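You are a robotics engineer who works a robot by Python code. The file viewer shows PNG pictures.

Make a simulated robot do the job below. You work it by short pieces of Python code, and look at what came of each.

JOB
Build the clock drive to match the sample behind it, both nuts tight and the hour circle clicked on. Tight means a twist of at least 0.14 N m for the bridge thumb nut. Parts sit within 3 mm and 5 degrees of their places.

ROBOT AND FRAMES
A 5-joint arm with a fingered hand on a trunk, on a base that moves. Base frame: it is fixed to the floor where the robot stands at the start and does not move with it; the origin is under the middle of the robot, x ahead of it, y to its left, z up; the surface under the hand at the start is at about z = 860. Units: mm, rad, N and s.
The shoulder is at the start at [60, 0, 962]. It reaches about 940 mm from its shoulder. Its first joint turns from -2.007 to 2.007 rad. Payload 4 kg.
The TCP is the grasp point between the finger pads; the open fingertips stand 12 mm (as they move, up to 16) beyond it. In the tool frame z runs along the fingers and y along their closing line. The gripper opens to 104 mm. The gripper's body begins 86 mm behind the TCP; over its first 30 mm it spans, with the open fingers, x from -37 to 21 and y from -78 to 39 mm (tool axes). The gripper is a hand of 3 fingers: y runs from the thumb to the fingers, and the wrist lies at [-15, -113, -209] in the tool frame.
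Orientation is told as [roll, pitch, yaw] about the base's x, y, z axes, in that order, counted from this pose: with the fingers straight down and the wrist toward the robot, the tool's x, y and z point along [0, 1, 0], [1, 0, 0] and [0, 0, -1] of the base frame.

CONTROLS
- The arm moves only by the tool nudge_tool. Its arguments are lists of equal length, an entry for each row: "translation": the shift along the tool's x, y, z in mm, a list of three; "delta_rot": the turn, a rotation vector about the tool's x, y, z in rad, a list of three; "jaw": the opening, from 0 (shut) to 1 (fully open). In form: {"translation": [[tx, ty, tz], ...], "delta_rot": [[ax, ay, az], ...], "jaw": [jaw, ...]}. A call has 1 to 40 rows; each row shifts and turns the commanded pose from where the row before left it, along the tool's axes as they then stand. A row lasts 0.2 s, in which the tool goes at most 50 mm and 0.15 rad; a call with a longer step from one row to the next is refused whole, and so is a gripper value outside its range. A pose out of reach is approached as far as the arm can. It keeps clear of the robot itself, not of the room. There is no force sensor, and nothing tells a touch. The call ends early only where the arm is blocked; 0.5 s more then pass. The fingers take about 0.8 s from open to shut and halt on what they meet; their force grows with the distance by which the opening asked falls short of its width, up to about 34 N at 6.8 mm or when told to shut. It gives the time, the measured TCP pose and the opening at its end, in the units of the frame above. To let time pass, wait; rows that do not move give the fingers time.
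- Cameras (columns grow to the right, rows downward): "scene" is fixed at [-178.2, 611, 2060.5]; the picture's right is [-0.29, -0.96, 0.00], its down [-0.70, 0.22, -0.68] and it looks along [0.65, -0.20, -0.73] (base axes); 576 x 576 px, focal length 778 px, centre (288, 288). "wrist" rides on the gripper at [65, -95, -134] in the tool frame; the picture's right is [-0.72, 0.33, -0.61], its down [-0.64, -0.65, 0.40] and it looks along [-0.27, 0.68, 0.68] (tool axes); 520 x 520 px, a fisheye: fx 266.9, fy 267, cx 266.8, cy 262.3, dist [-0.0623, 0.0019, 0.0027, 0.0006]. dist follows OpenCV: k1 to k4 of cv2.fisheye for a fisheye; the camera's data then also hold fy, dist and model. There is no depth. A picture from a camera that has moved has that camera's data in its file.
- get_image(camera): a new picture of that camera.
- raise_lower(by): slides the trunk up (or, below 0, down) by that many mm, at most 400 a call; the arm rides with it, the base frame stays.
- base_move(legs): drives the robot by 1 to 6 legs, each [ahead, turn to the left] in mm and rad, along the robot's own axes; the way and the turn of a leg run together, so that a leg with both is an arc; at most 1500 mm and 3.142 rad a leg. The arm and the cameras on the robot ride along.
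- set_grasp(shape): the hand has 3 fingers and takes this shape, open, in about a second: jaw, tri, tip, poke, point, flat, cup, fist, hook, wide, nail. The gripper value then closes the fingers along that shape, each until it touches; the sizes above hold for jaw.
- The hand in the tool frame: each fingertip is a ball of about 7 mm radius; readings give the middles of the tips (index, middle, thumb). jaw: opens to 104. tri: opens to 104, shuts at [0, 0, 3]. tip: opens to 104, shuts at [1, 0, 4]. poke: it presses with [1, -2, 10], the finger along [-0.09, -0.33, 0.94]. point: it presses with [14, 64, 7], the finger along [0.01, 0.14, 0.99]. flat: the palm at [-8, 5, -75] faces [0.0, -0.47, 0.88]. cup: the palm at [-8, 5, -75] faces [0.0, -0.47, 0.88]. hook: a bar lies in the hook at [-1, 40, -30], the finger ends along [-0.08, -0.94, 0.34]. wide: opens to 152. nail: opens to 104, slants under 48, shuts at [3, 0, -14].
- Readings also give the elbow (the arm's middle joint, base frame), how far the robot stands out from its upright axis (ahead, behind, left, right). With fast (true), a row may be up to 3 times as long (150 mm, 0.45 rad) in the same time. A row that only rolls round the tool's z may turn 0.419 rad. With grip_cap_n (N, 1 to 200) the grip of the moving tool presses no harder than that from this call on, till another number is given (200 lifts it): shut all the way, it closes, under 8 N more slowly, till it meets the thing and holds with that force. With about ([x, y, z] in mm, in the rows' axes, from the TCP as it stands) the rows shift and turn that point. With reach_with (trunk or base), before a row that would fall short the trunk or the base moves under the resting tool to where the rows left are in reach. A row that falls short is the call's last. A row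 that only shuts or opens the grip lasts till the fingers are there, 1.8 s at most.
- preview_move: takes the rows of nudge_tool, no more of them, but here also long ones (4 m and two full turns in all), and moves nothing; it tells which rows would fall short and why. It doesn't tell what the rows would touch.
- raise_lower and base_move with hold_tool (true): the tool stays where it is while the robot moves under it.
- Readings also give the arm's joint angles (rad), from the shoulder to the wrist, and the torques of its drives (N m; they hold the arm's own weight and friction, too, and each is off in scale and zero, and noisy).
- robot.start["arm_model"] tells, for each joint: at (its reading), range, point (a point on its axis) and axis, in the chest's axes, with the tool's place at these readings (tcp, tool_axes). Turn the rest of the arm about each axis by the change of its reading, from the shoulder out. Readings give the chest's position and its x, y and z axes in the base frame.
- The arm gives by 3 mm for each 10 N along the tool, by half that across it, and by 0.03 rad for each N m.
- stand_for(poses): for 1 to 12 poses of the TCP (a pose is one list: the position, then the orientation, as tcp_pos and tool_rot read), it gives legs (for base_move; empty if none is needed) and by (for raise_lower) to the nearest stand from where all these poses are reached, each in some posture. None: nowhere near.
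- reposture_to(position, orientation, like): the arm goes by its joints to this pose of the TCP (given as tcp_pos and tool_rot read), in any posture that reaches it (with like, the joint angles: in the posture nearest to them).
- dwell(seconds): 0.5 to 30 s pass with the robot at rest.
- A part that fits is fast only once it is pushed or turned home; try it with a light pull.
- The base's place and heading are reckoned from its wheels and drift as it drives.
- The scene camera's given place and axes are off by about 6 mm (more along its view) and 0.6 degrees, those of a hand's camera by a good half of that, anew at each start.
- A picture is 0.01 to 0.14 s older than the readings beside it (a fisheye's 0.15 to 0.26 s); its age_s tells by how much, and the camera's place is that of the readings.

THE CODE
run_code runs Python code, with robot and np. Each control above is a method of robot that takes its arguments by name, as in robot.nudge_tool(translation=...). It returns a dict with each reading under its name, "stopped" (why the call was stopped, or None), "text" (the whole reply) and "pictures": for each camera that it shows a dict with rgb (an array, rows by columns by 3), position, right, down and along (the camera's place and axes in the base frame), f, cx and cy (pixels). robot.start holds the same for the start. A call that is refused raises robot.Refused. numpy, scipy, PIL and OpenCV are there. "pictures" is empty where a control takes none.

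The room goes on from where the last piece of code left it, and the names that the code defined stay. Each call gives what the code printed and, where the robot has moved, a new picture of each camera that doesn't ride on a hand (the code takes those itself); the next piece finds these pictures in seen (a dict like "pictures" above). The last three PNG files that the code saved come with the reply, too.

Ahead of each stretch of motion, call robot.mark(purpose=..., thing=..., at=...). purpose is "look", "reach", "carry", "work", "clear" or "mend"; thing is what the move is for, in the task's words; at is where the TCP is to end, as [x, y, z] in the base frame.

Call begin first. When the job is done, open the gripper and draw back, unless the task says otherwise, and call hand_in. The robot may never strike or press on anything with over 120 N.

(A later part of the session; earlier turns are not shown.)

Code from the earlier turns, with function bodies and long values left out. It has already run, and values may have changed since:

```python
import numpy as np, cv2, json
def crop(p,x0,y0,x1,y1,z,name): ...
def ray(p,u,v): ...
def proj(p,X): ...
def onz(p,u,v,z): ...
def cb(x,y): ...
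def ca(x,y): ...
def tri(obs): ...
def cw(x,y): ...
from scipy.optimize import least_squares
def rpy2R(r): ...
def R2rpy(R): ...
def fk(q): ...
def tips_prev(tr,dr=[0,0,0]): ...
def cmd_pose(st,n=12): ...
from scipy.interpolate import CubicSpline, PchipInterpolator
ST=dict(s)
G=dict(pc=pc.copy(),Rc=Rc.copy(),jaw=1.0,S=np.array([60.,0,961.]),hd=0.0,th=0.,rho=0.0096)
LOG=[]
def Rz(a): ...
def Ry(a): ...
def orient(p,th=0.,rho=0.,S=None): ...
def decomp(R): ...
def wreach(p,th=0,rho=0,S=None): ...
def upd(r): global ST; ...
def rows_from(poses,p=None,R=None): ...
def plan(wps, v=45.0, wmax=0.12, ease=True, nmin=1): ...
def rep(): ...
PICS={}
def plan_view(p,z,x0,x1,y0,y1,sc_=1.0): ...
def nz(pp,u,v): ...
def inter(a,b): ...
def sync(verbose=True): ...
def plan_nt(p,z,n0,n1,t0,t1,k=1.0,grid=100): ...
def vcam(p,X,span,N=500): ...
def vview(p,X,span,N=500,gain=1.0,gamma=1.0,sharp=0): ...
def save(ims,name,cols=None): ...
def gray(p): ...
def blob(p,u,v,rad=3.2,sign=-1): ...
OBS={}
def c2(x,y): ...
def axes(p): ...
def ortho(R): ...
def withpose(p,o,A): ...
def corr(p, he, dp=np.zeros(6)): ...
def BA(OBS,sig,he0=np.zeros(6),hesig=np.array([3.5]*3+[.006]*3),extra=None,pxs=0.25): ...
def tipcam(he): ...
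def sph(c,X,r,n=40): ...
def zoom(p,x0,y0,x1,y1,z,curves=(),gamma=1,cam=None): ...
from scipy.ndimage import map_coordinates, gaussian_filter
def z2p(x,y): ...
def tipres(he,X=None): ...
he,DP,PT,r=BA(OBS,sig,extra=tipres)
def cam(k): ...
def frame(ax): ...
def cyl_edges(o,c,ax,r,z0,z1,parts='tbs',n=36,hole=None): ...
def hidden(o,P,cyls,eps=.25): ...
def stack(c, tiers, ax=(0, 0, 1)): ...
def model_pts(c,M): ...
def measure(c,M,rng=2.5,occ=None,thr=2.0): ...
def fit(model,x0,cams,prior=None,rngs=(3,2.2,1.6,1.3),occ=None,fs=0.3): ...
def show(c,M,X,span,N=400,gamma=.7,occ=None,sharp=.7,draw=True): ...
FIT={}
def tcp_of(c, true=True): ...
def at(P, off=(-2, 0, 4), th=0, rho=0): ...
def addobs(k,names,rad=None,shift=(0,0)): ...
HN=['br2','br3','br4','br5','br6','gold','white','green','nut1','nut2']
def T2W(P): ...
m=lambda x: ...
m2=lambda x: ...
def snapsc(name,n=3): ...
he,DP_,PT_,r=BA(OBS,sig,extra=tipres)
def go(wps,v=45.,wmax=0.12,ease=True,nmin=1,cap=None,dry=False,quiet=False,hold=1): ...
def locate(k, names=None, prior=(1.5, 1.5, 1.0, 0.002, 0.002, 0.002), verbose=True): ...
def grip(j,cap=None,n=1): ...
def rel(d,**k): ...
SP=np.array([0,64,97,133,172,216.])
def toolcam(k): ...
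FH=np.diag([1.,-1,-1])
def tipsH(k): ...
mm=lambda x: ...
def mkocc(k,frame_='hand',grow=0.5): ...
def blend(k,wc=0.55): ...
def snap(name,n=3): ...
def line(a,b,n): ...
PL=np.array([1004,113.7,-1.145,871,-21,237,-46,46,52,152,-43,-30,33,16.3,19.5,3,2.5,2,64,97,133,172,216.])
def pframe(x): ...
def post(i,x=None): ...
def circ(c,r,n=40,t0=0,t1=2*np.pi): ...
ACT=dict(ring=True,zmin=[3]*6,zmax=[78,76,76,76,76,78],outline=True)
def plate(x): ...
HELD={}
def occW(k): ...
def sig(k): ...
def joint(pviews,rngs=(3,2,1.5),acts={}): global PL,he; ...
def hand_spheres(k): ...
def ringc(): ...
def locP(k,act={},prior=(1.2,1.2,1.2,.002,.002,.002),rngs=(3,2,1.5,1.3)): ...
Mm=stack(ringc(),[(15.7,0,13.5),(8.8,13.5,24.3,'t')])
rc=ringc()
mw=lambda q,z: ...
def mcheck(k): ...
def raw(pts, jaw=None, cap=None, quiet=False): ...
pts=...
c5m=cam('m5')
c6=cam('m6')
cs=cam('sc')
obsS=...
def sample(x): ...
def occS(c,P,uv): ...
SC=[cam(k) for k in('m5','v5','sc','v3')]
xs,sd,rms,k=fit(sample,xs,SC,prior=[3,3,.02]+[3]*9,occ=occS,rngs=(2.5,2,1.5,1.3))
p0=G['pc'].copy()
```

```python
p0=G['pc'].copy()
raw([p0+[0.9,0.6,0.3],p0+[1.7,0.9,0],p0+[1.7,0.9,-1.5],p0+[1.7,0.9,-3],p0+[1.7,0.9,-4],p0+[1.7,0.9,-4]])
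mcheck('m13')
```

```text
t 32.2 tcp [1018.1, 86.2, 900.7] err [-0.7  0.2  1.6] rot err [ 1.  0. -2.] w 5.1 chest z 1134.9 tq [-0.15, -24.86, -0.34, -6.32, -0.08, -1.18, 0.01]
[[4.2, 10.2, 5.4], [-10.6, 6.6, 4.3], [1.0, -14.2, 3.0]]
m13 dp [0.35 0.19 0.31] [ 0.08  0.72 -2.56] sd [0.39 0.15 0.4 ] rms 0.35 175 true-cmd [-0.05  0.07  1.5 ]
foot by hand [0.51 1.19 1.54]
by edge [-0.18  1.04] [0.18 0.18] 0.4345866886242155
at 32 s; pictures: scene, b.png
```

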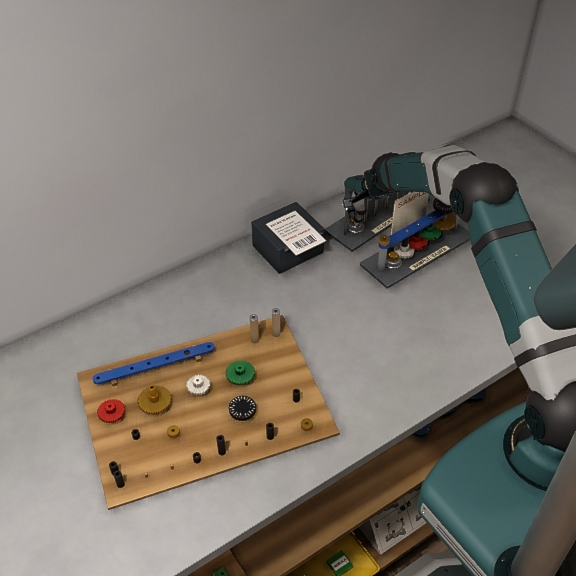

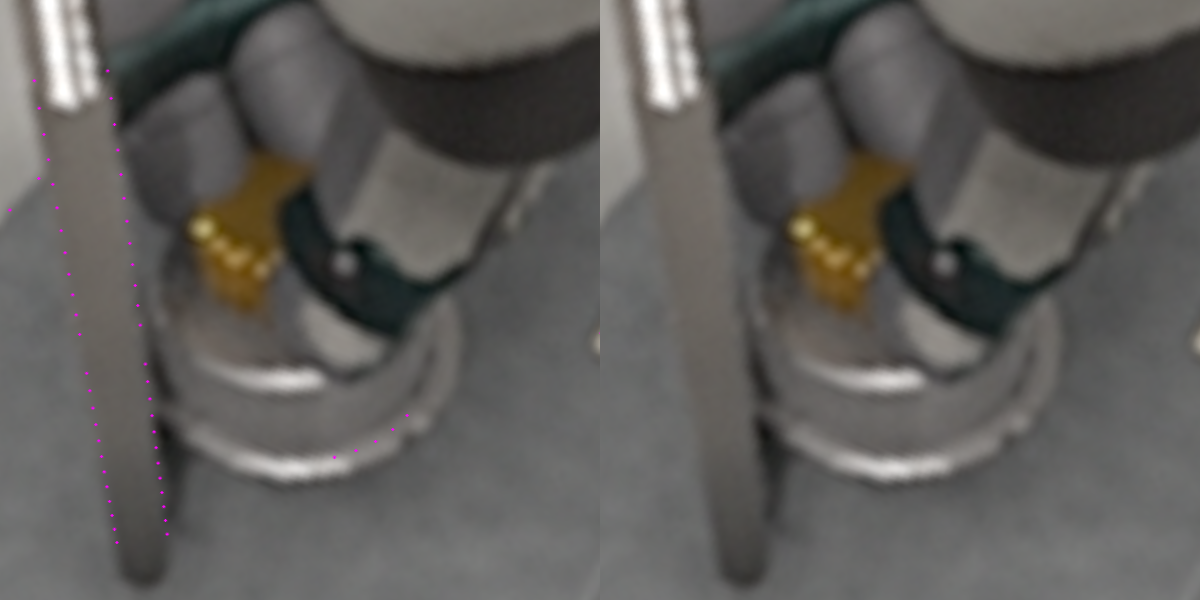

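```python
print(cmd_pose(ST,20)[0]-G['pc'])
robot.mark(purpose='clear',thing='motor',at=(G['pc']+[0,0,90]).tolist())
grip(0.25)
p0=G['pc'].copy()
go([[*(p0+[0,0,85]),0,0,0.25]],v=35)
p=snap('m14');M=locP('m14',dict(ring=False));c=cam('m14')
q,sd,rms,n=fit(lambda q:stack([q[0],q[1],q[2]],[(15.7,3,12.8,'ts'),(8.8,13.5,24.3,'t')]),rc,[c],prior=[3,3,1],occ=lambda c,P,uv:mkocc('m14','world')(c,P,uv)|hidden(c['position'],P,[(post(0),(0,0,1),4,0,95)]),rngs=(2,1.5,1.3));print(q-rc,sd,rms)
save([show(c,M+Mm,ringc()+[0,0,10],70,600,occ=occW('m14')),show(c,[],ringc()+[10,-20,45],150,600,draw=False)],'b.png')
```

```text
[-0.03  0.33  0.65]
grip t 33.4 w 26.9 [[5.7, 20.9, 4.3], [-10.2, 21.3, 3.6], [0.2, -22.2, 3.2]]
t 34.7 tcp [1017.9, 84.3, 983.6] err [-0.9 -1.7 -0.5] rot err [ 2. -2. -3.] w 26.8 chest z 1135.5 tq [0.73, -24.12, -0.25, -6.82, -0.12, -0.87, -0.05]
m14 dp [ 1.07 -0.35 -0.55] [-2.56  5.69 -3.53] sd [0.73 0.38 0.69] rms 0.35 219 true-cmd [-0.36 -1.2  -1.01]
[-1.84  1.75  4.87] [0.67 0.52 1.67] 0.47571225276009904
at 35 s; pictures: scene, b.png
```

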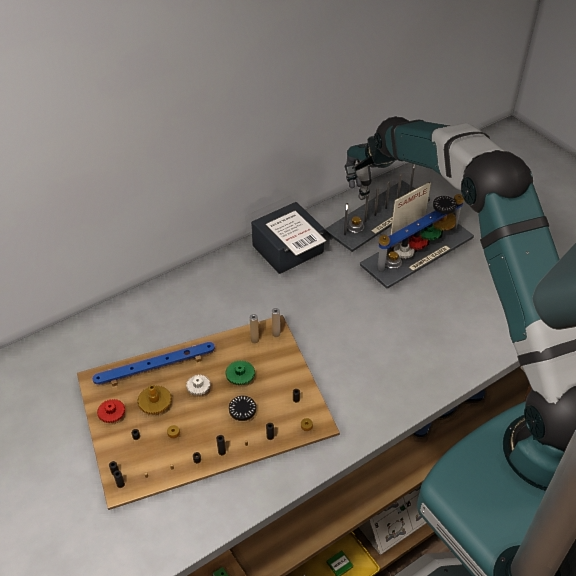

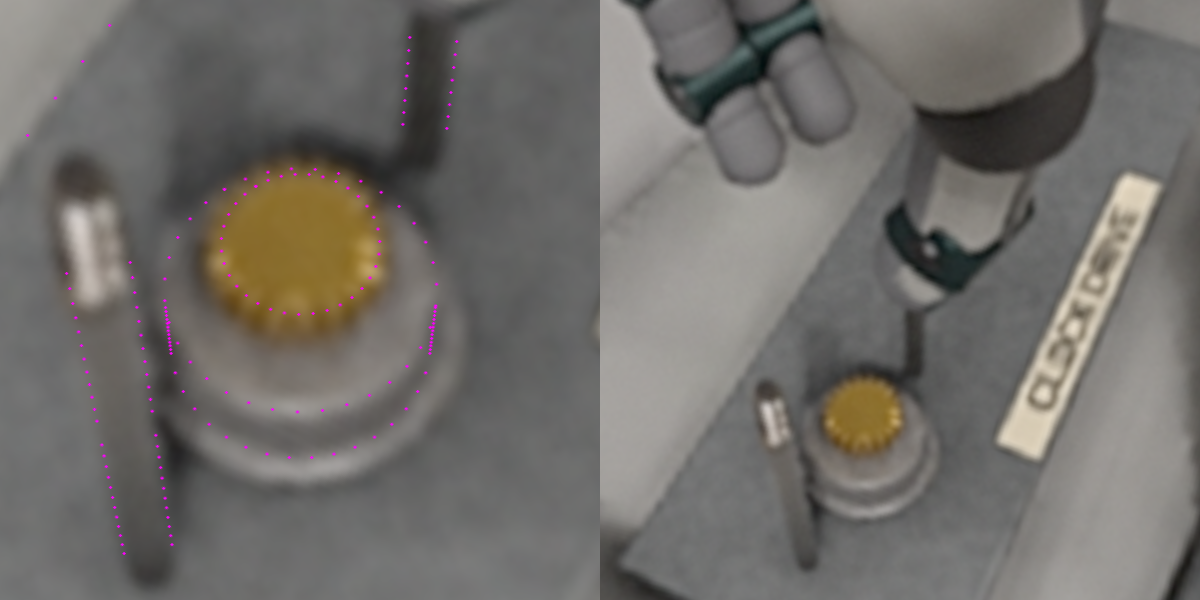

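```python
ZB=869.0
for kk in ('sc3','sc4','sc5'): DP[kk]=DP['sc']
spm=lambda x:stack([x[0],x[1],0],[(x[2],ZB,x[3],'Tbs')])
for n in ['s1','s5','s2','s7','s3','s6','s4']:
    x=np.array([*FIT[n][:2],6.3,FIT[n][4]]);x[:2]+=[1,.3]
    row=[]
    for kk in ['sc','v1','v3','v5','m2','m4']:
        c=cam(kk);uv=proj(c,[x[0],x[1],x[3]])
        if kk!='sc' and (np.hypot(*(uv-[267,262]))>262 or uv.min()<8): row.append('  -  ');continue
        q,sd,rms,k=fit(spm,x,[c],prior=[2,2,.3,2],rngs=(2,1.6,1.3));row.append('%.1f(%.1f,r%.1f)'%(q[3]-ZB,sd[3],q[2]))
    print(n,row)
```

```text
s1 ['14.6(0.4,r6.5)', '14.0(0.5,r5.2)', '12.9(0.6,r5.8)', '14.0(0.3,r6.0)', '14.4(0.2,r6.1)', '14.3(0.1,r6.2)']
s5 ['14.9(0.5,r6.5)', '14.0(0.5,r5.5)', '11.9(0.7,r6.3)', '15.0(0.3,r6.2)', '  -  ', '14.4(0.2,r6.6)']
s2 ['24.9(0.4,r6.4)', '23.3(0.6,r6.0)', '24.1(1.1,r6.6)', '23.0(2.2,r6.7)', '25.3(0.8,r6.7)', '25.2(0.2,r6.7)']
s7 ['26.8(0.8,r6.6)', '  -  ', '23.5(0.5,r5.5)', '  -  ', '  -  ', '24.3(0.1,r6.1)']
s3 ['34.4(0.4,r6.6)', '33.0(0.6,r5.8)', '34.8(0.8,r6.3)', '35.6(0.6,r6.5)', '36.1(0.2,r6.6)', '34.9(0.2,r6.8)']
s6 ['29.9(0.7,r6.5)', '  -  ', '33.1(0.5,r5.7)', '  -  ', '  -  ', '34.4(0.1,r6.1)']
s4 ['44.6(0.4,r6.6)', '43.4(0.5,r5.7)', '43.4(0.7,r6.0)', '45.7(0.4,r6.2)', '  -  ', '45.1(0.2,r6.5)']
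at 35 s; pictures: none, as the robot has not moved
```

```python
POS={}
CSall=[cam(k) for k in('v5','v3','sc','m2','m4','v1')]
LEN=dict(s1=14.5,s5=14.5,s2=24.5,s7=24.5,s3=34.5,s6=34.5,s4=44.5,p1=70,p2=70)
for n in LEN:
    r_=8 if n[0]=='p' else 6.3
    q,sd,rms,k=fit(lambda x:stack([x[0],x[1],0],[(r_,ZB,ZB+LEN[n],'Tbs')]),FIT[n][:2]+[1,.3],CSall if n[0]=='s' else [cam(k) for k in('v5','v3','sc','m5','v1')],rngs=(2.5,1.6,1.3));POS[n]=q;print(n,q,sd,rms)
def look(k):
    p=snap(k);return p
def to_board(P,zh,jaw,off=(-2.4,0,3.5),via=None,th=0,rho=0):
    # from over the plate to a hover with the fingertip centres at height zh
    tgt=at([P[0],P[1],zh],off,th,rho);p0=G['pc'];d=tgt-p0;L=np.hypot(*d[:2]);u=np.r_[d[:2]/L,0]
    zc=max(992,p0[2])
    wps=[[*(p0+u*60)[:2],zc+3,0,0,jaw],[*(tgt-u*110)[:2],max(975,tgt[2]+35),th,rho,jaw],[*(tgt-u*14)[:2],tgt[2]+22,th,rho,jaw],[*tgt,th,rho,jaw]]
    assert go(wps,dry=True);return go(wps)
def see_spacer(k,n,draw=True):
    locate(k);c=cam(k);r_=8 if n[0]=='p' else 6.3
    md=lambda x:stack([x[0],x[1],0],[(r_,ZB,ZB+LEN[n],'tbs')])
    q,sd,rms,kk=fit(md,POS[n],[c],occ=mkocc(k,'world'),prior=[3,3],rngs=(3,2,1.5,1.3));tp,tR=tcp_of(c)
    e=tR.T@(np.r_[q,ZB]-tp);print(n,'now',q,'was',POS[n],sd,'rms %.2f'%rms,kk,'foot in tool',e)
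    if draw: save([show(c,md(q),[*q,ZB+LEN[n]/2+8],90,600,occ=mkocc(k,'world'))],'a.png')
    return q,e,tp,tR
robot.mark(purpose='reach',thing='24.5 mm spacer for the red gear',at=at([*POS['s2'],884],(-2.4,0,3.5)).tolist())
to_board(POS['s2'],906,0.25)
look('a1');q,e,tp,tR=see_spacer('a1','s2')
```

```text
s1 [618.97 647.64] [0.04 0.07] 0.1670535143306297
s5 [540.81 554.1 ] [0.05 0.09] 0.24134454769538857
s2 [610.83 351.46] [0.07 0.06] 0.3511345844312645
s7 [559.41 694.08] [0.08 0.12] 0.25115094998794707
s3 [548.54 419.11] [0.07 0.07] 0.3789524347348508
s6 [533.18 688.72] [0.07 0.09] 0.22833795271956603
s4 [543.39 509.07] [0.05 0.08] 0.306296746650923
p1 [770.56 387.36] [0.17 0.11] 0.48244648785529715
p2 [772.79 342.57] [0.15 0.09] 0.41411636909523486
14 rows; every row is in reach
t 37.9 tcp [606.2, 351.1, 907.6] err [-3.  -2.1 -1.9] rot err [-4.  0.  5.] w 26.8 chest z 1135.5 tq [0.46, -15.19, -0.43, -3.57, -0.09, -0.74, 0.0]
gold [1.4 1.4]; nut1 [-0.9 -2.1]; 
 a1 dp [ 0.72  0.52 -0.94] [-1.01 -0.49  0.9 ] rms 1.3701604963923233 true-cmd [-0.8  -0.03 -2.19]
s2 now [611.59 351.4 ] was [610.83 351.46] [0.38 0.33] rms 0.59 29 foot in tool [-3.41  1.17 38.31]
at 38 s; pictures: scene, a.png
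```

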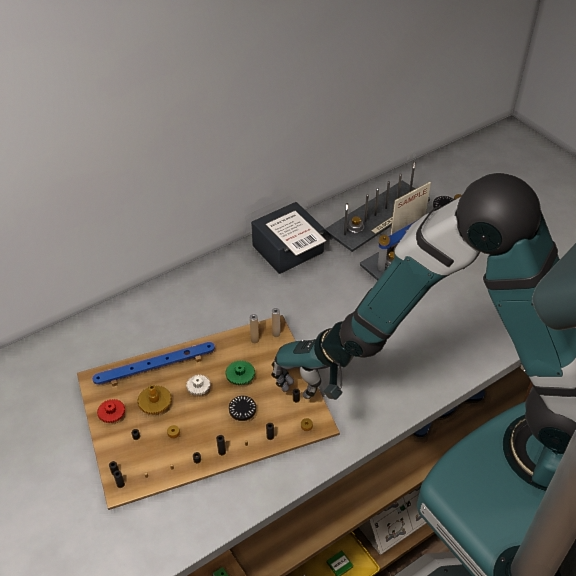

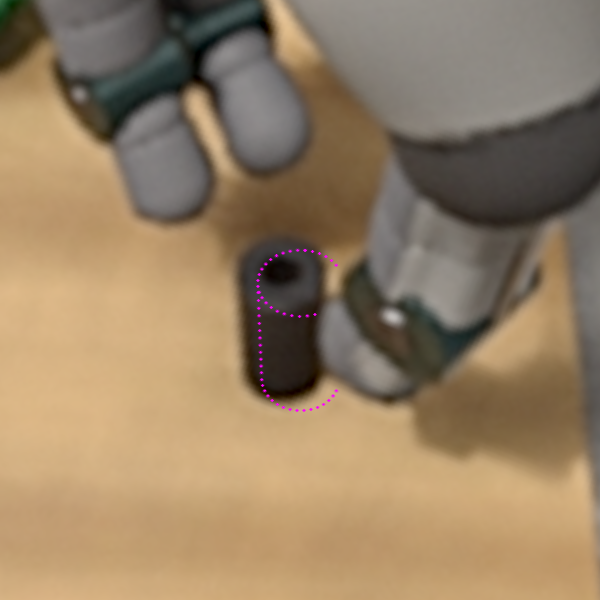

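```python
def locate(k,names=None,prior=(2,2,1.2,.002,.002,.002),verbose=True,keep=True):
    names=names or HN;p=PICS[k];g=gray(p)
    dog=np.max([(gaussian_filter(g,2.2*s_)-gaussian_filter(g,s_)) for s_ in(1.0,1.6,2.5)],0);dog=np.clip(dog,0,12)
    X=np.array([PT[n] for n in names]);best=(-1,None)
    c0=corr(p,he);occ=mkocc(k,'world',2);uv=proj(c0,X);ok=(np.hypot(uv[:,0]-267,uv[:,1]-262)<262)&(uv.min(1)>10)&(uv.max(1)<510)&~occ(c0,X,uv)&(uv[:,0]<345)
    X=X[ok];names=[n for n,o in zip(names,ok) if o]
    for dx in np.arange(-5,5.1,.5):
        for dy in np.arange(-5,5.1,.5):
            uv=proj(c0,X-[dx,dy,-.7]);sc_=map_coordinates(dog,[uv[:,1],uv[:,0]],order=1).sum()-.15*(dx*dx+dy*dy)
            if sc_>best[0]: best=(sc_,(dx,dy))
    DP[k]=np.array([*best[1],-.7,0,0,0])
    for kk in [kk for kk in OBS if kk[0]==k]: del OBS[kk]
    addobs(k,names)
    ns=[n for kk,n in OBS if kk==k];pr=np.array(prior)
    r=least_squares(lambda d:np.r_[d,((proj(corr(p,he,d*pr),np.array([PT[n] for n in ns]))-np.array([OBS[k,n] for n in ns]))/.25).ravel()],DP[k]/pr,loss='soft_l1')
    DP[k]=r.x*pr
    if verbose: print('\n',k,'dp',DP[k][:3],DP[k][3:]*1000,'rms',np.sqrt(np.mean(r.fun[6:]**2))*.25,'true-cmd',tcp_of(cam(k))[0]-p['pc'])
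HN=['br1','br2','br3','br4','br5','br6','gold','white','green','red','nut1','nut2']
def see_spacer(k,n,draw=True):
    locate(k);c=cam(k);r_=8 if n[0]=='p' else 6.3
    md=lambda x:stack([x[0],x[1],0],[(r_,ZB,ZB+LEN[n],'tbs')])
    q,sd,rms,kk=fit(md,POS[n],[c],occ=mkocc(k,'world'),prior=[3,3],rngs=(4,3,2,1.5,1.3));tp,tR=tcp_of(c)
    e=tR.T@(np.r_[q,ZB]-tp);print(n,'now',q,'was',POS[n],sd,'rms %.2f'%rms,kk,'foot in tool',e)
    if draw: save([show(c,md(q),[*q,ZB+LEN[n]/2+8],90,600,occ=mkocc(k,'world'))],'a.png')
    return q,e,tp,tR
q,e,tp,tR=see_spacer('a1','s2')
```

```text
br2 [-0.4 -0.3]; br3 [-0.1 -0.2]; br4 [ 0.1 -0.2]; br5 [-2.3  0.8]; br6 [0.3 0.1]; green [0.3 0.7]; nut1 [-1.1  0.5]; 
 a1 dp [ 0.59 -2.21 -1.06] [ 0.3   2.14 -4.14] rms 0.6665631813708903 true-cmd [-1.21 -3.18 -2.6 ]
s2 now [611.9  351.43] was [610.83 351.46] [0.19 0.14] rms 0.59 69 foot in tool [-1.65  3.89 37.89]
at 38 s; pictures: a.png
```

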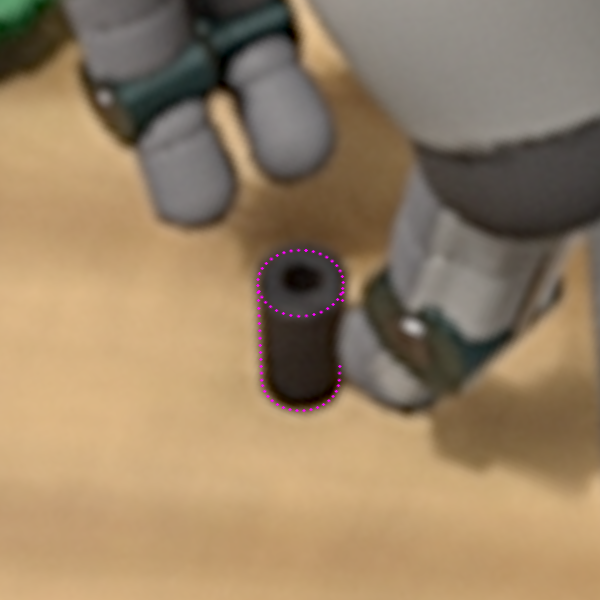

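```python
def descend_to(e,want,tR,extra=(0,0,0),v=8,hold=0):
    d=tR@(np.array(e)-np.array(want))+np.array(extra);p0=G['pc'].copy()
    return go([[*(p0+[d[0]*.9,d[1]*.9,d[2]*.45]),G['th'],G['rho'],G['jaw']],[*(p0+d),G['th'],G['rho'],G['jaw']]],v=v,hold=hold)
descend_to(e,(-2.2,0,18.5),tR,extra=(0,0,1))
grip(0,cap=12);raw([G['pc']])
look('a2');locate('a2');c=cam('a2');tp,tR=tcp_of(c);print(tp-ZB,ST['fingertips'])
save([show(c,stack([*POS['s2'],0],[(6.3,ZB,ZB+24.5)]),[*POS['s2'],885],70,600,occ=mkocc('a2','world'))],'a.png')
```

```text
t 38.9 tcp [609.1, 355.0, 889.8] err [-2.6 -1.2 -1.3] rot err [-3.  2.  4.] w 26.8 chest z 1135.5 tq [0.7, -16.1, -0.3, -3.26, -0.09, -0.9, -0.03]
grip t 40.2 w 6.6 [[6.6, 6.1, 3.9], [-9.9, 9.1, 4.0], [0.3, -11.4, 2.0]]
t 40.9 tcp [609.2, 354.9, 890.1] err [-2.5 -1.3 -1. ] rot err [-3.  2.  4.] w 5.4 chest z 1135.5 tq [0.61, -15.54, -0.4, -3.24, -0.11, -0.86, -0.01]
br2 [-0.4 -0.4]; br3 [-0.4 -0.4]; br4 [-0.2 -0.4]; br5 [-2.4  0.7]; br6 [-0.4 -0.3]; nut1 [-1.2 -0.5]; 
 a2 dp [-0.16 -0.57 -0.76] [-1.01  0.46  0.38] rms 0.6220015793841088 true-cmd [-1.82 -1.3  -1.  ]
[-259.15 -514.06   21.1 ] [[5.7, 3.1, 2.3], [-11.5, 9.8, 3.9], [1.8, -10.3, 1.5]]
at 41 s; pictures: scene, a.png
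```

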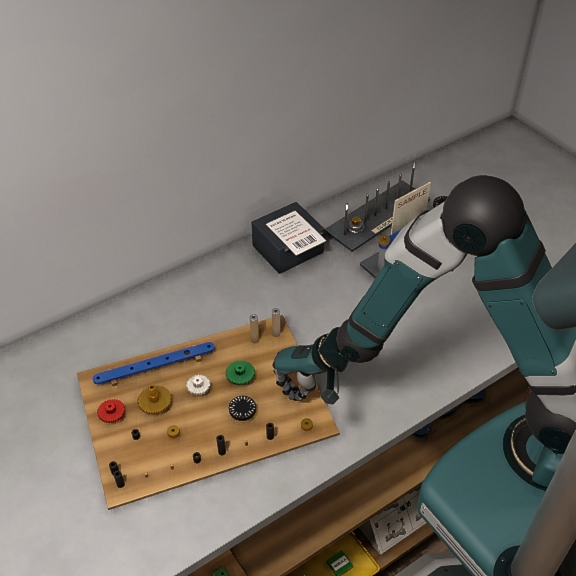

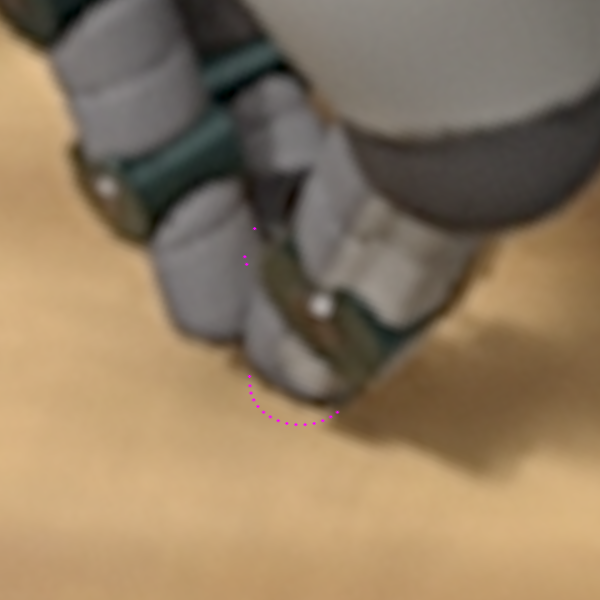

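```python
cs=snapsc('sc6')
save([show(cs,stack([*POS['s2'],0],[(6.3,ZB,ZB+24.5)]),[*POS['s2'],885],90,600),show(c,[],[*POS['s2'],885],50,600,draw=False,gamma=.55)],'a.png')
for l in LOG[-3:]: print(l['fingertips'],l['gripper_width'])
```

```text
[[5.7, 20.6, 3.4], [-11.1, 19.2, 4.1], [0.1, -21.1, 3.0]] 26.8
[[6.6, 6.1, 3.9], [-9.9, 9.1, 4.0], [0.3, -11.4, 2.0]] 6.6
[[5.7, 3.1, 2.3], [-11.5, 9.8, 3.9], [1.8, -10.3, 1.5]] 5.4
at 41 s; pictures: a.png
```

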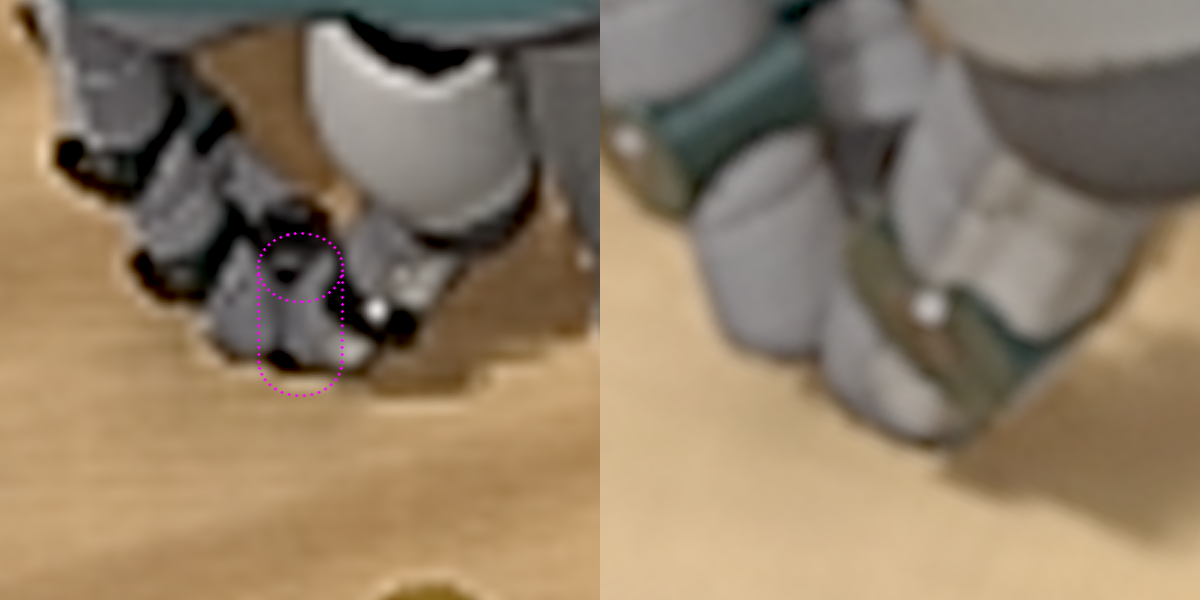

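```python
robot.mark(purpose='mend',thing='24.5 mm spacer, slid aside in the grip',at=G['pc'].tolist())
grip(0.27);raw([G['pc']])
look('a3');locate('a3');c=cam('a3');tp,tR=tcp_of(c)
POS['s2']=(tp+tR@[-7,-1,0])[:2]
q,e,tp,tR=see_spacer('a3','s2')
```

```text
grip t 42.1 w 27.4 [[5.7, 20.2, 3.8], [-10.7, 21.3, 4.8], [-0.1, -22.8, 3.3]]
t 42.4 tcp [609.1, 354.9, 890.1] err [-2.6 -1.3 -1. ] rot err [-3.  2.  4.] w 27.8 chest z 1135.5 tq [0.6, -16.09, -0.27, -3.3, -0.12, -0.85, -0.04]
br2 [-0.5 -0.4]; br3 [-0.4 -0.3]; br4 [-0.2 -0.3]; br5 [-1.5  0.3]; br6 [-0.3 -0.2]; green [-2.2  1.2]; nut1 [-1.2 -0.4]; 
 a3 dp [0.28 0.4  0.15] [-5.18  0.43  0.72] rms 0.4219605121300296 true-cmd [-1.38 -0.84 -0.19]
br2 [-0.5 -0.4]; br3 [-0.4 -0.3]; br4 [-0.2 -0.3]; br5 [-1.5  0.3]; br6 [-0.3 -0.2]; green [-2.2  1.2]; nut1 [-1.2 -0.4]; 
 a3 dp [0.28 0.4  0.15] [-5.18  0.43  0.72] rms 0.4219605121300296 true-cmd [-1.38 -0.84 -0.19]
s2 now [615.43 350.79] was [614.31 349.58] [0.11 0.07] rms 0.32 45 foot in tool [-6.79  0.76 21.94]
at 42 s; pictures: scene, a.png
```

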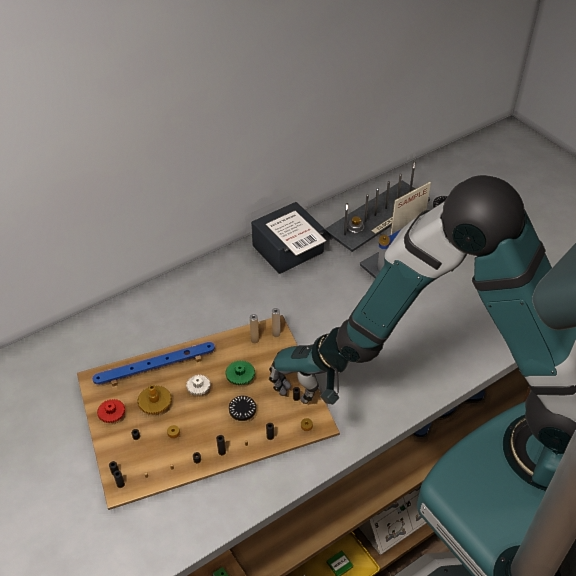

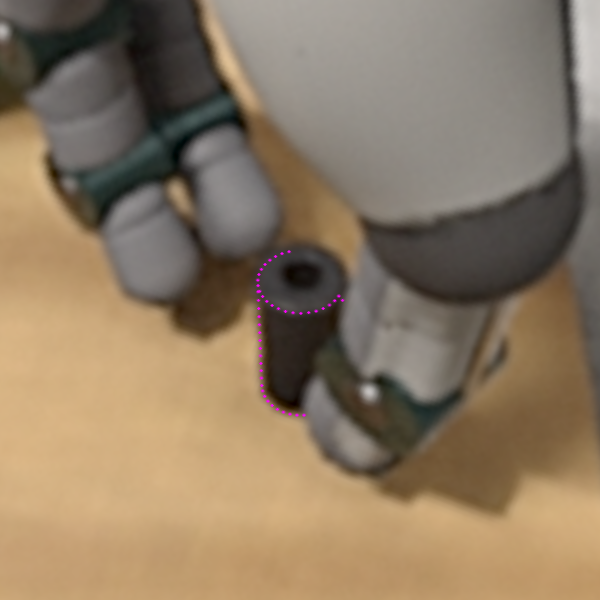

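```python
d=tR@np.array([e[0]+1.3-0.9,e[1]+.5,0])+[0,0,-1]
rel(d,v=4,hold=1)
look('a4');q,e,tp,tR=see_spacer('a4','s2',draw=False) if False else (None,)*4
POS['s2']=np.array([615.4,350.8]);q,e,tp,tR=see_spacer('a4','s2',draw=False)
```

```text
t 43.1 tcp [616.2, 351.9, 889.1] err [-0.7 -0.5 -1. ] rot err [-1.  1.  3.] w 27.8 chest z 1135.5 tq [0.83, -15.7, -0.22, -3.28, -0.09, -0.79, -0.05]
br2 [-0.1 -0.1]; br3 [-0.1 -0.2]; br4 [-0.3 -0.1]; br6 [-0.7 -0.5]; green [-1.5 -0.4]; nut1 [-0.4 -0.4]; 
 a4 dp [-3.19  0.04  0.16] [-1.8   0.67  4.35] rms 0.11900196123353367 true-cmd [-3.44  0.38 -0.09]
s2 now [614.15 350.4 ] was [615.4 350.8] [0.16 0.11] rms 0.53 64 foot in tool [-2.18 -1.05 21.04]
at 43 s; pictures: scene
```

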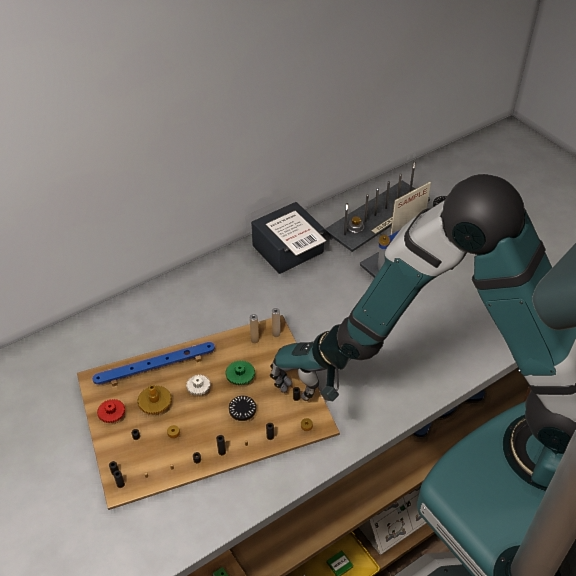

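```python
p1=G['pc']+tR@np.array([-1.2,0,0])
raw([[*p1,0,0,0.2],[*p1,0,0,0.14]])
grip(0.04,cap=6)
for i in range(2):
    raw([G['pc']],quiet=True);print(ST['time_s'],ST['fingertips'],ST['gripper_width'])
look('a5');h=toolcam('a5')
save([show(h,stack([-1,0,-21],[(6.3,0,25)]),[0,0,-8],60,600,gamma=.55),show(h,[],[0,0,-8],60,600,gamma=.55)],'a.png')
```

```text
t 44.4 tcp [615.8, 352.3, 891.3] err [-1.9  0.8  1.2] rot err [-2. -1.  5.] w 16.2 chest z 1135.5 tq [0.63, -15.91, -0.13, -3.27, -0.09, -0.85, -0.04]
grip t 44.9 w 11.2 [[6.2, 13.0, 3.8], [-10.9, 9.3, 3.2], [-1.1, -9.8, 3.3]]
45.4 [[6.2, 13.0, 3.8], [-10.9, 9.3, 3.2], [-0.3, -11.0, 2.4]] 9.9
45.7 [[7.5, 13.4, 4.2], [-10.9, 9.3, 3.2], [-0.3, -11.0, 2.4]] 9.9
at 46 s; pictures: scene, a.png
```

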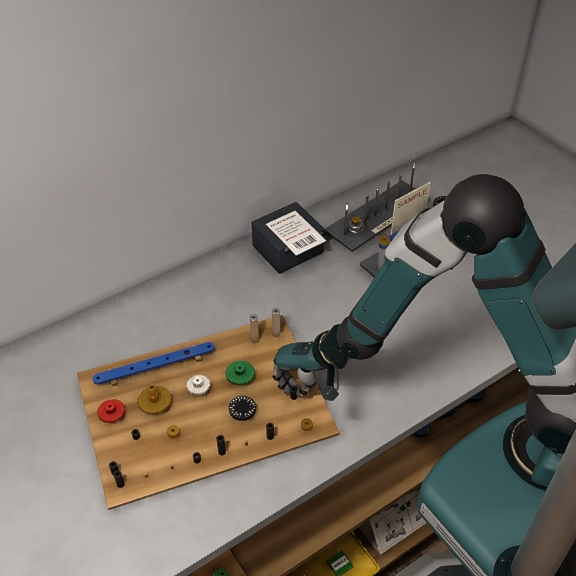

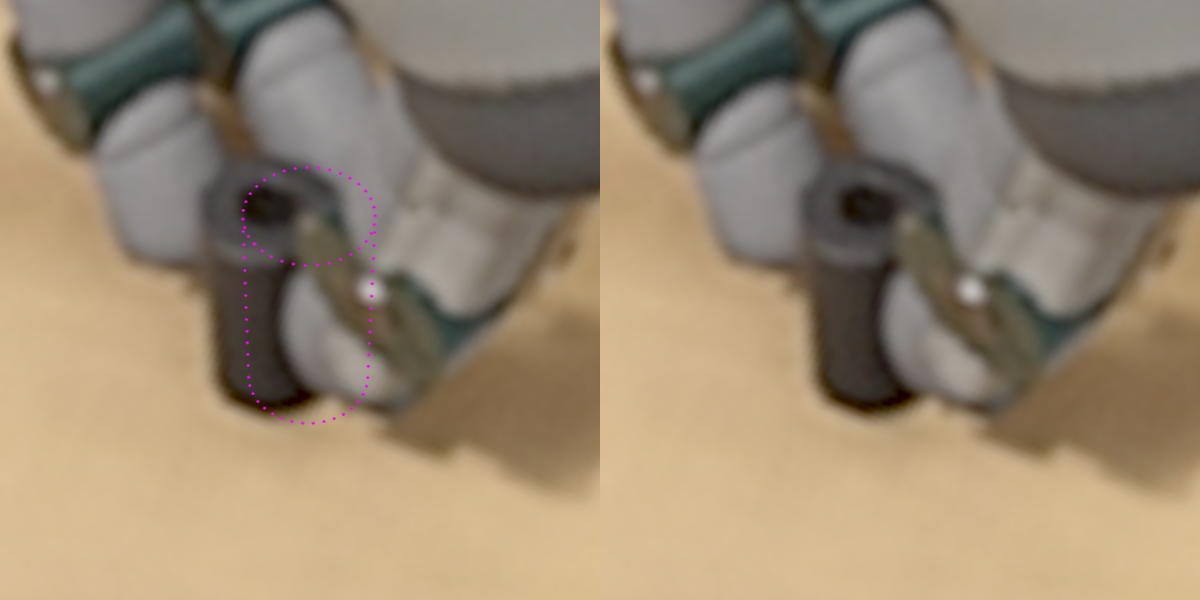

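```python
locate('a5');zf=tcp_of(cam('a5'))[0][2]-ZB;print('foot below tcp',zf)
def inhand(k,L,r_,zf,x0,hole=3.0,draw=True,prior=(3,3,.08,.08),name='a.png'):
    h=toolcam(k);md=lambda x:stack([x[0],x[1],-zf],[(r_,0,L,'tbs',hole)],ax=(x[2],x[3],1))
    S=hand_spheres(k)
    def occ(c,P,uv):
        o=c['position'];d=P-o;D=np.linalg.norm(d,axis=1);d=d/D[:,None];hh=np.zeros(len(P),bool)
        for s_,r in S[12:]:
            s_=FH@s_;t=d@(s_-o);hh|=(np.linalg.norm(o+d*t[:,None]-s_,axis=1)<r+.7)&(t<D+3)
        s_=FH@(S[12][0]+[4,3,-11]);t=d@(s_-o);hh|=(np.linalg.norm(o+d*t[:,None]-s_,axis=1)<4.5)&(t<D+3)
        return hh
    x,sd,rms,n=fit(md,x0,[h],prior=prior,occ=occ,rngs=(3,2,1.5,1.3))
    print(k,'foot xy(hand)',x[:2],'tilt deg',np.degrees(x[2:4]),'sd',sd[:2],'rms %.2f'%rms,n)
    if draw: save([show(h,md(x),[0,0,-zf+L/2],max(60,L+25),600,gamma=.55,occ=occ)],name)
    return x,md
xh,md=inhand('a5',25,6.3,zf,[1.5,-2.5,0,0])
robot.mark(purpose='carry',thing='24.5 mm spacer for the red gear',at=[*post(2)[:2],925])
p0=G['pc'].copy();go([[*(p0+[0,0,25]),0,0,G['jaw']]],v=12,hold=3)
look('a6');print(ST['fingertips']);xh,md=inhand('a6',25,6.3,zf,xh,name='b.png')
```

```text
br3 [0.2 0.3]; br4 [0.4 0.3]; br6 [-0.8  1.4]; green [-0.3  0.7]; nut1 [-0.  0.]; nut2 [-1.1  1. ]; 
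 a5 dp [-0.4  -0.35 -0.26] [-2.55 -0.6   2.04] rms 0.33677883906640044 true-cmd [-0.62 -0.55  0.13]
foot below tcp 21.253622189779094
a5 foot xy(hand) [ 1.66 -2.67] tilt deg [-0.59 -3.23] sd [0.14 0.21] rms 0.42 66
t 47.2 tcp [617.4, 350.6, 915.8] err [-0.3 -0.9  0.7] rot err [-4. -1.  3.] w 10.2 chest z 1135.5 tq [0.3, -14.74, 0.0, -3.84, -0.1, -0.75, 0.01]
[[7.5, 13.4, 4.2], [-10.9, 9.3, 3.2], [-0.3, -11.0, 2.4]]
a6 foot xy(hand) [ 2.11 -2.32] tilt deg [-1.21 -4.69] sd [0.15 0.2 ] rms 0.34 65
at 47 s; pictures: scene, a.png, b.png
```

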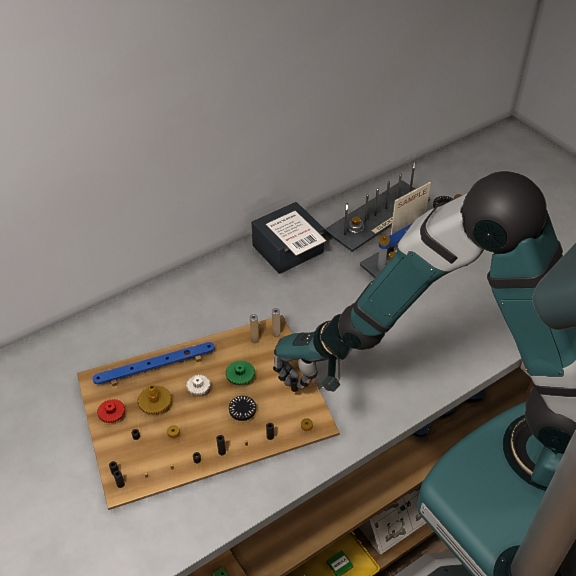

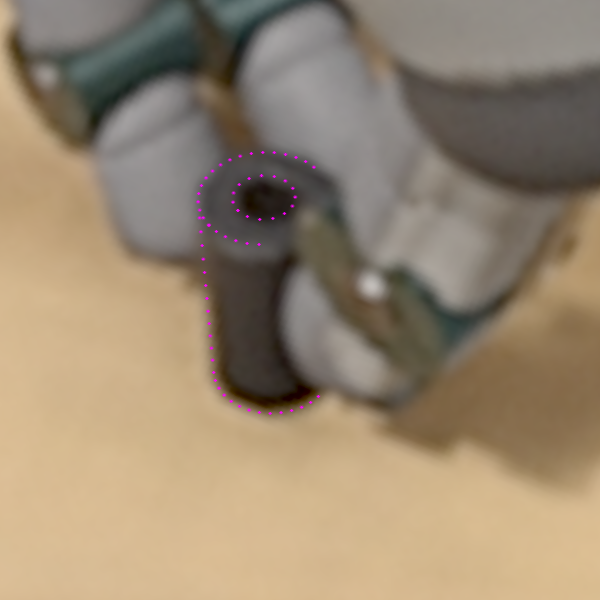

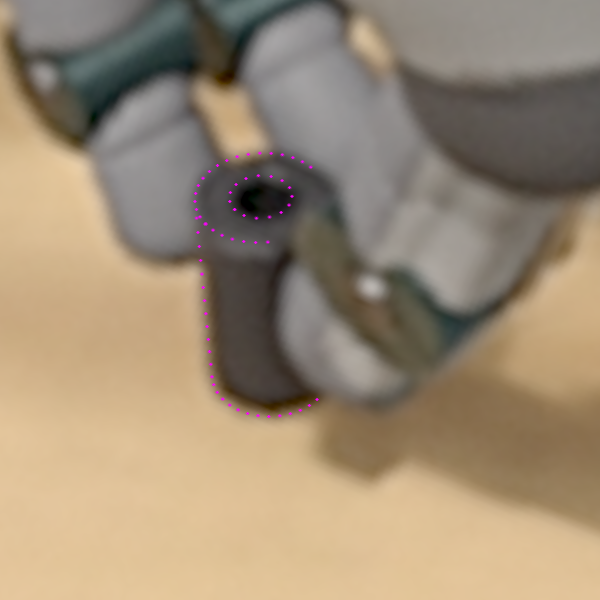

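```python
for k,p_ in (('a1',[611.9,351.4]),('a3',[615.4,350.8]),('a4',[614.2,350.4]),('m4',[611,351.3]),('m3',[611,351.3]),('m2',[611,351.3])):
    c=cam(k);md2=lambda x:stack([x[0],x[1],0],[(x[2],ZB,x[3],'tbs',x[4])])
    q,sd,rms,n=fit(md2,[*p_,6.7,ZB+25,2.8],[c],occ=mkocc(k,'world'),prior=[3,3,1,2,1],rngs=(2,1.5,1.3));print(k,q-[0,0,0,ZB,0],sd,rms)
for k in ('a5','a6'): xh,md=inhand(k,24.8,6.75,zf,xh,hole=2.8)
```

```text
a1 [612.4  351.22   6.73  24.66   2.86] [0.12 0.05 0.05 0.19 0.09] 0.2927851892962284
a3 [615.97 350.41   6.79  24.52   2.57] [0.23 0.17 0.18 0.27 0.25] 0.3505442545133136
a4 [614.6  350.12   6.74  24.89   2.86] [0.16 0.06 0.08 0.21 0.09] 0.34343116420923103
m4 [611.51 351.43   6.77  24.69   2.99] [0.13 0.05 0.06 0.24 0.07] 0.3230774750250178
m3 [611.05 351.02   6.85  24.53   2.95] [0.11 0.05 0.05 0.23 0.07] 0.27726426045357505
m2 [611.28 351.28   6.87  24.2    3.41] [0.15 0.05 0.09 0.88 0.08] 0.3339196521859093
a5 foot xy(hand) [ 1.   -3.03] tilt deg [ 0.91 -1.33] sd [0.11 0.16] rms 0.34 62
a6 foot xy(hand) [ 1.43 -2.72] tilt deg [ 0.45 -2.54] sd [0.11 0.16] rms 0.34 65
at 47 s; pictures: a.png
```

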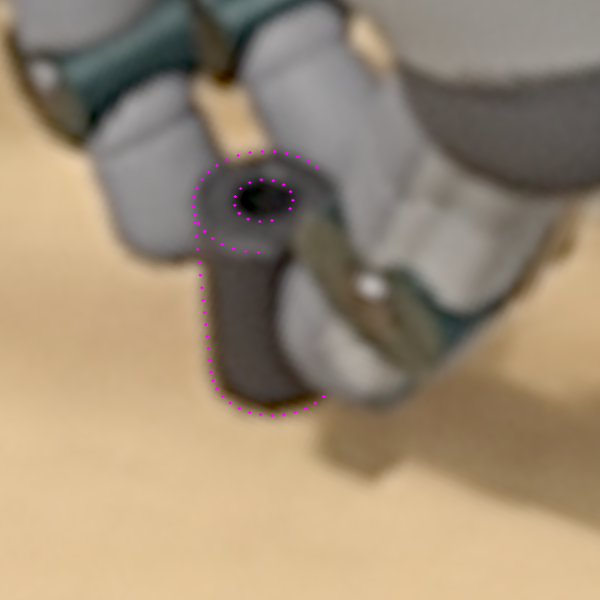

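```python
RS=6.77
def carry(i,foot,zfoot,bias=(1.7,0,1.5),th=0,rho=0,lift=None,via=(935,125),zc=978,target=None):
    P=post(i) if target is None else np.array(target);tgt=at([P[0]+bias[0],P[1]+bias[1],zfoot+bias[2]],foot,th,rho);p0=G['pc'];j=G['jaw']
    z=max(zc+foot[2],tgt[2]+20);d=np.array(via)-p0[:2];u=d/np.linalg.norm(d);w_=tgt[:2]-via;w_/=np.linalg.norm(w_)
    wps=([[p0[0],p0[1],p0[2]+lift,G['th'],G['rho'],j]] if lift else [])+[[*(p0[:2]+u*55),max(p0[2]+30,950+foot[2]),G['th'],G['rho'],j],[*via,z+6,th,rho,j],[*(tgt[:2]-w_*9),z,th,rho,j],[*(tgt[:2]-w_*1.5),tgt[2]+9,th,rho,j],[*(tgt+[0,0,3]),th,rho,j],[*tgt,th,rho,j]]
    return flow(wps)
def flow(wps,vmax=45,acc=11,vend=3.,hold=3,v0=8.,dry=False,cap=None):
    # smooth path with gentle start and a slow ending
    W=np.array([[*G['pc'],G['th'],G['rho'],G['jaw']]]+[list(x) for x in wps],float)
    d=np.maximum(np.linalg.norm(np.diff(W[:,:3],axis=0),axis=1),np.linalg.norm(np.diff(W[:,3:5],axis=0),axis=1)*330)+1e-3
    u=np.r_[0,np.cumsum(d)];f=PchipInterpolator(u,W)
    for vm in (vmax,vmax*.9,vmax*.8,vmax*.65,vmax*.5):
        for n in range(1,120):
            k=np.arange(n);sp=np.minimum(vm,np.minimum(v0+acc*1.3*k,np.minimum(vend*2.**np.minimum(n-1-k,10),vend+acc*(n-1-k))))
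            if sp.sum()>=u[-1]: break
        X=f(np.cumsum(sp)/sp.sum()*u[-1]);X=np.vstack([X]+[X[-1]]*hold)
        poses=[(x[:3],orient(x[:3],x[3],x[4])) for x in X];T,D=rows_from(poses)
        if np.linalg.norm(T,axis=1).max()<49.5 and np.linalg.norm(D,axis=1).max()<.148: break
    J=np.clip(X[:,5],0,1).tolist();assert len(T)<=40
    r=robot.preview_move(translation=T,delta_rot=D,jaw=J)
    if dry or 'every row is in reach' not in r:
        print(len(T),'rows;',r['text'].split('\n')[0])
        if not dry: raise RuntimeError('not in reach')
        return X
    return raw([list(x[:5])+[j] for x,j in zip(X,J)],cap=cap)
ACT['ring']=False
foot=FH@np.r_[xh[:2],-zf]
carry(2,foot,958)
def at_post(k,i,L,r_,zf,xh,hole=2.9,extra_occ=None,redo=True):
    global ACT
    look(k);print(ST['fingertips'])
    if redo: xh,md=inhand(k,L,r_,zf,xh,hole=hole,draw=False,prior=(.6,.6,.03,.03))
    HELD[k]=stack([xh[0],xh[1],-zf],[(r_,0,L)],ax=(xh[2],xh[3],1))
    M=locP(k);c=cam(k);tp,tR=tcp_of(c);f=tp+tR@FH@np.r_[xh[:2],-zf];e=f-post(i)
    print('foot - post',e[:2],'foot z',f[2])
    H=stack(f,[(r_,0,L,'tbs',hole)],ax=tR@FH@[xh[2],xh[3],1])
    save([show(c,M+H,f+[0,0,-15],170,600,occ=occW(k)),show(c,M+H,f+[0,0,0],55,600,gamma=.55)],'a.png')
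    return e,f,xh
e,f,xh2=at_post('a7',2,24.6,RS,zf,xh)
```

```text
t 51.5 tcp [1043.8, 24.0, 980.3] err [ 1.4 -1.1 -0.5] rot err [-2.  0.  3.] w 9.5 chest z 1135.5 tq [0.67, -25.32, -0.13, -7.21, -0.11, -0.87, -0.02]
[[7.5, 13.4, 4.2], [-10.9, 9.3, 3.2], [0.2, -10.6, 3.2]]
a7 foot xy(hand) [ 2.19 -2.9 ] tilt deg [-1.61 -2.52] sd [0.13 0.19] rms 0.37 63
a7 dp [ 2.21 -0.65 -0.07] [-5.55  7.51  1.58] sd [0.57 0.37 0.51] rms 0.35 275 true-cmd [ 1.83 -1.7  -0.62]
foot - post [ 3.61 -1.09] foot z 958.848670214636
at 52 s; pictures: scene, a.png
```

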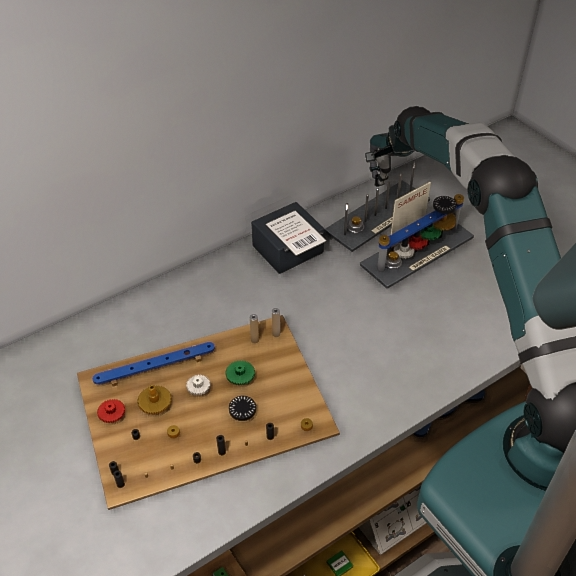

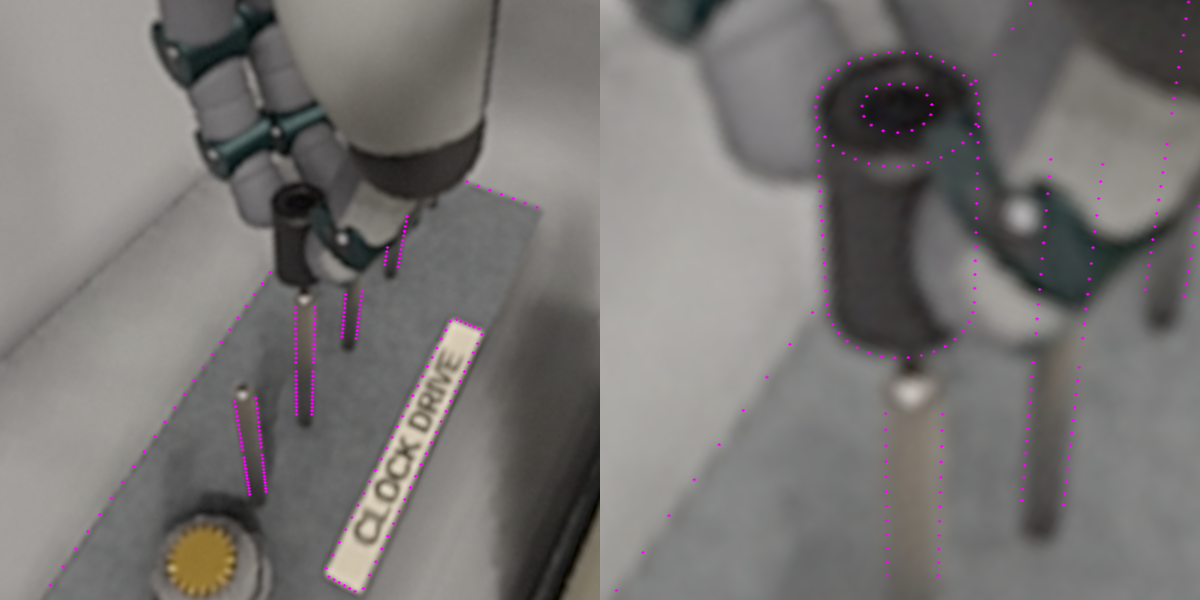

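```python
for kk in [kk for kk in OBS if kk[0].startswith('a')]: del OBS[kk]
acts={'m6':dict(ring=True),'m7':dict(ring=True),'v3':dict(ring=True),'v5':dict(ring=True),'sc':dict(ring=True)}
joint(['m6','m7','m10','m12','m14','a7'],rngs=(2.5,1.5,1.3),acts=acts)
c=cam('a7')
save([show(c,plate(PL),post(1)+[0,0,75],30,400,gamma=.6),show(c,plate(PL),post(2)+[0,0,75],30,400,gamma=.6),show(cam('m7'),plate(PL),post(0)+[0,0,82],30,400,gamma=.6),show(cam('m6'),plate(PL),post(5)+[0,0,82],40,400,gamma=.6),show(c,plate(PL),post(1)+[0,0,0],30,400,gamma=.6),show(c,plate(PL),post(2)+[0,0,0],30,400,gamma=.6)],'a.png',3)
crop(PICS['a7'],0,0,520,520,2,'b.png')
```

```text
he [-1.76 -0.93  0.43] [-6.66 -1.22 -5.72] sd [0.44 0.62 0.96 2.58 1.98 2.45]
{'x': 1002.93, 'y': 114.14, 'ang': -1.135, 'z': 873.58, 'l': -20.75, 'r': 235.05, 'nr': -45.99, 'fr': 43.95, 'l0': 52.38, 'l1': 162.99, 'l2': -43.59, 'l3': -30.74, 'rc': 33.74, 'ri': 16.04, 'ro': 19.37, 'rh': 2.41, 'rs': 2.81, 'rp': 2.8, 's1': 63.98, 's2': 97.05, 's3': 132.79, 's4': 172.03, 's5': 216.16}
a7 [ 0.72 -0.97  0.05] [-2.86  0.64  1.83] ('true-cmd', array([ 1.27, -1.64, -0.06]))
m10 [0.48 0.82 0.32] [ 0.71 -1.47 -0.21] ('true-cmd', array([0.85, 0.75, 0.97]))
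m12 [ 0.22 -0.15  0.24] [ 1.03 -1.   -0.96] ('true-cmd', array([-0.2 , -0.6 ,  0.73]))
m14 [-0.41 -0.63  0.05] [-0.79  0.98 -1.53] ('true-cmd', array([-1.08, -1.05, -0.07]))
m2 [-0.3   0.37 -0.95] [ 0.51  0.6  -2.08] ('true-cmd', array([-0.44,  0.01, -1.85]))
m3 [-0.26 -0.51 -0.45] [-1.04  0.08  0.88] ('true-cmd', array([-0.51,  0.33, -1.07]))
m4 [ 0.17 -0.61  0.32] [-0.38 -0.61 -0.28] ('true-cmd', array([-0.03, -0.71,  0.04]))
m6 [-0.47  0.36 -0.69] [0.58 0.91 0.97] ('true-cmd', array([-1.88,  0.47, -1.01]))
m7 [-0.46  0.51 -0.21] [ 0.98 -0.13 -0.16] ('true-cmd', array([-1.09,  1.49, -0.97]))
sc [-0.04 -6.91  1.19] [ 0.41 -2.22  4.01] 
v1 [-3.83 -1.05 -0.44] [-0.91  0.76 14.6 ] ('true-cmd', array([-4.41,  0.85, -1.12]))
v2 [-2.37  4.24 -0.15] [0.16 0.26 9.11] ('true-cmd', array([-1.65,  5.29, -0.09]))
v3 [-0.25  0.49  0.4 ] [1.26 0.3  0.73] ('true-cmd', array([-0.04, -0.08, -0.82]))
v4 [0.71 0.12 2.13] [ 0.79 -1.03 -1.07] ('true-cmd', array([0.92, 0.61, 3.29]))
v5 [ 0.24  0.06 -0.48] [-0.09  0.01  0.79] ('true-cmd', array([-0.59,  0.29, -1.71]))
at 52 s; pictures: a.png, b.png
```

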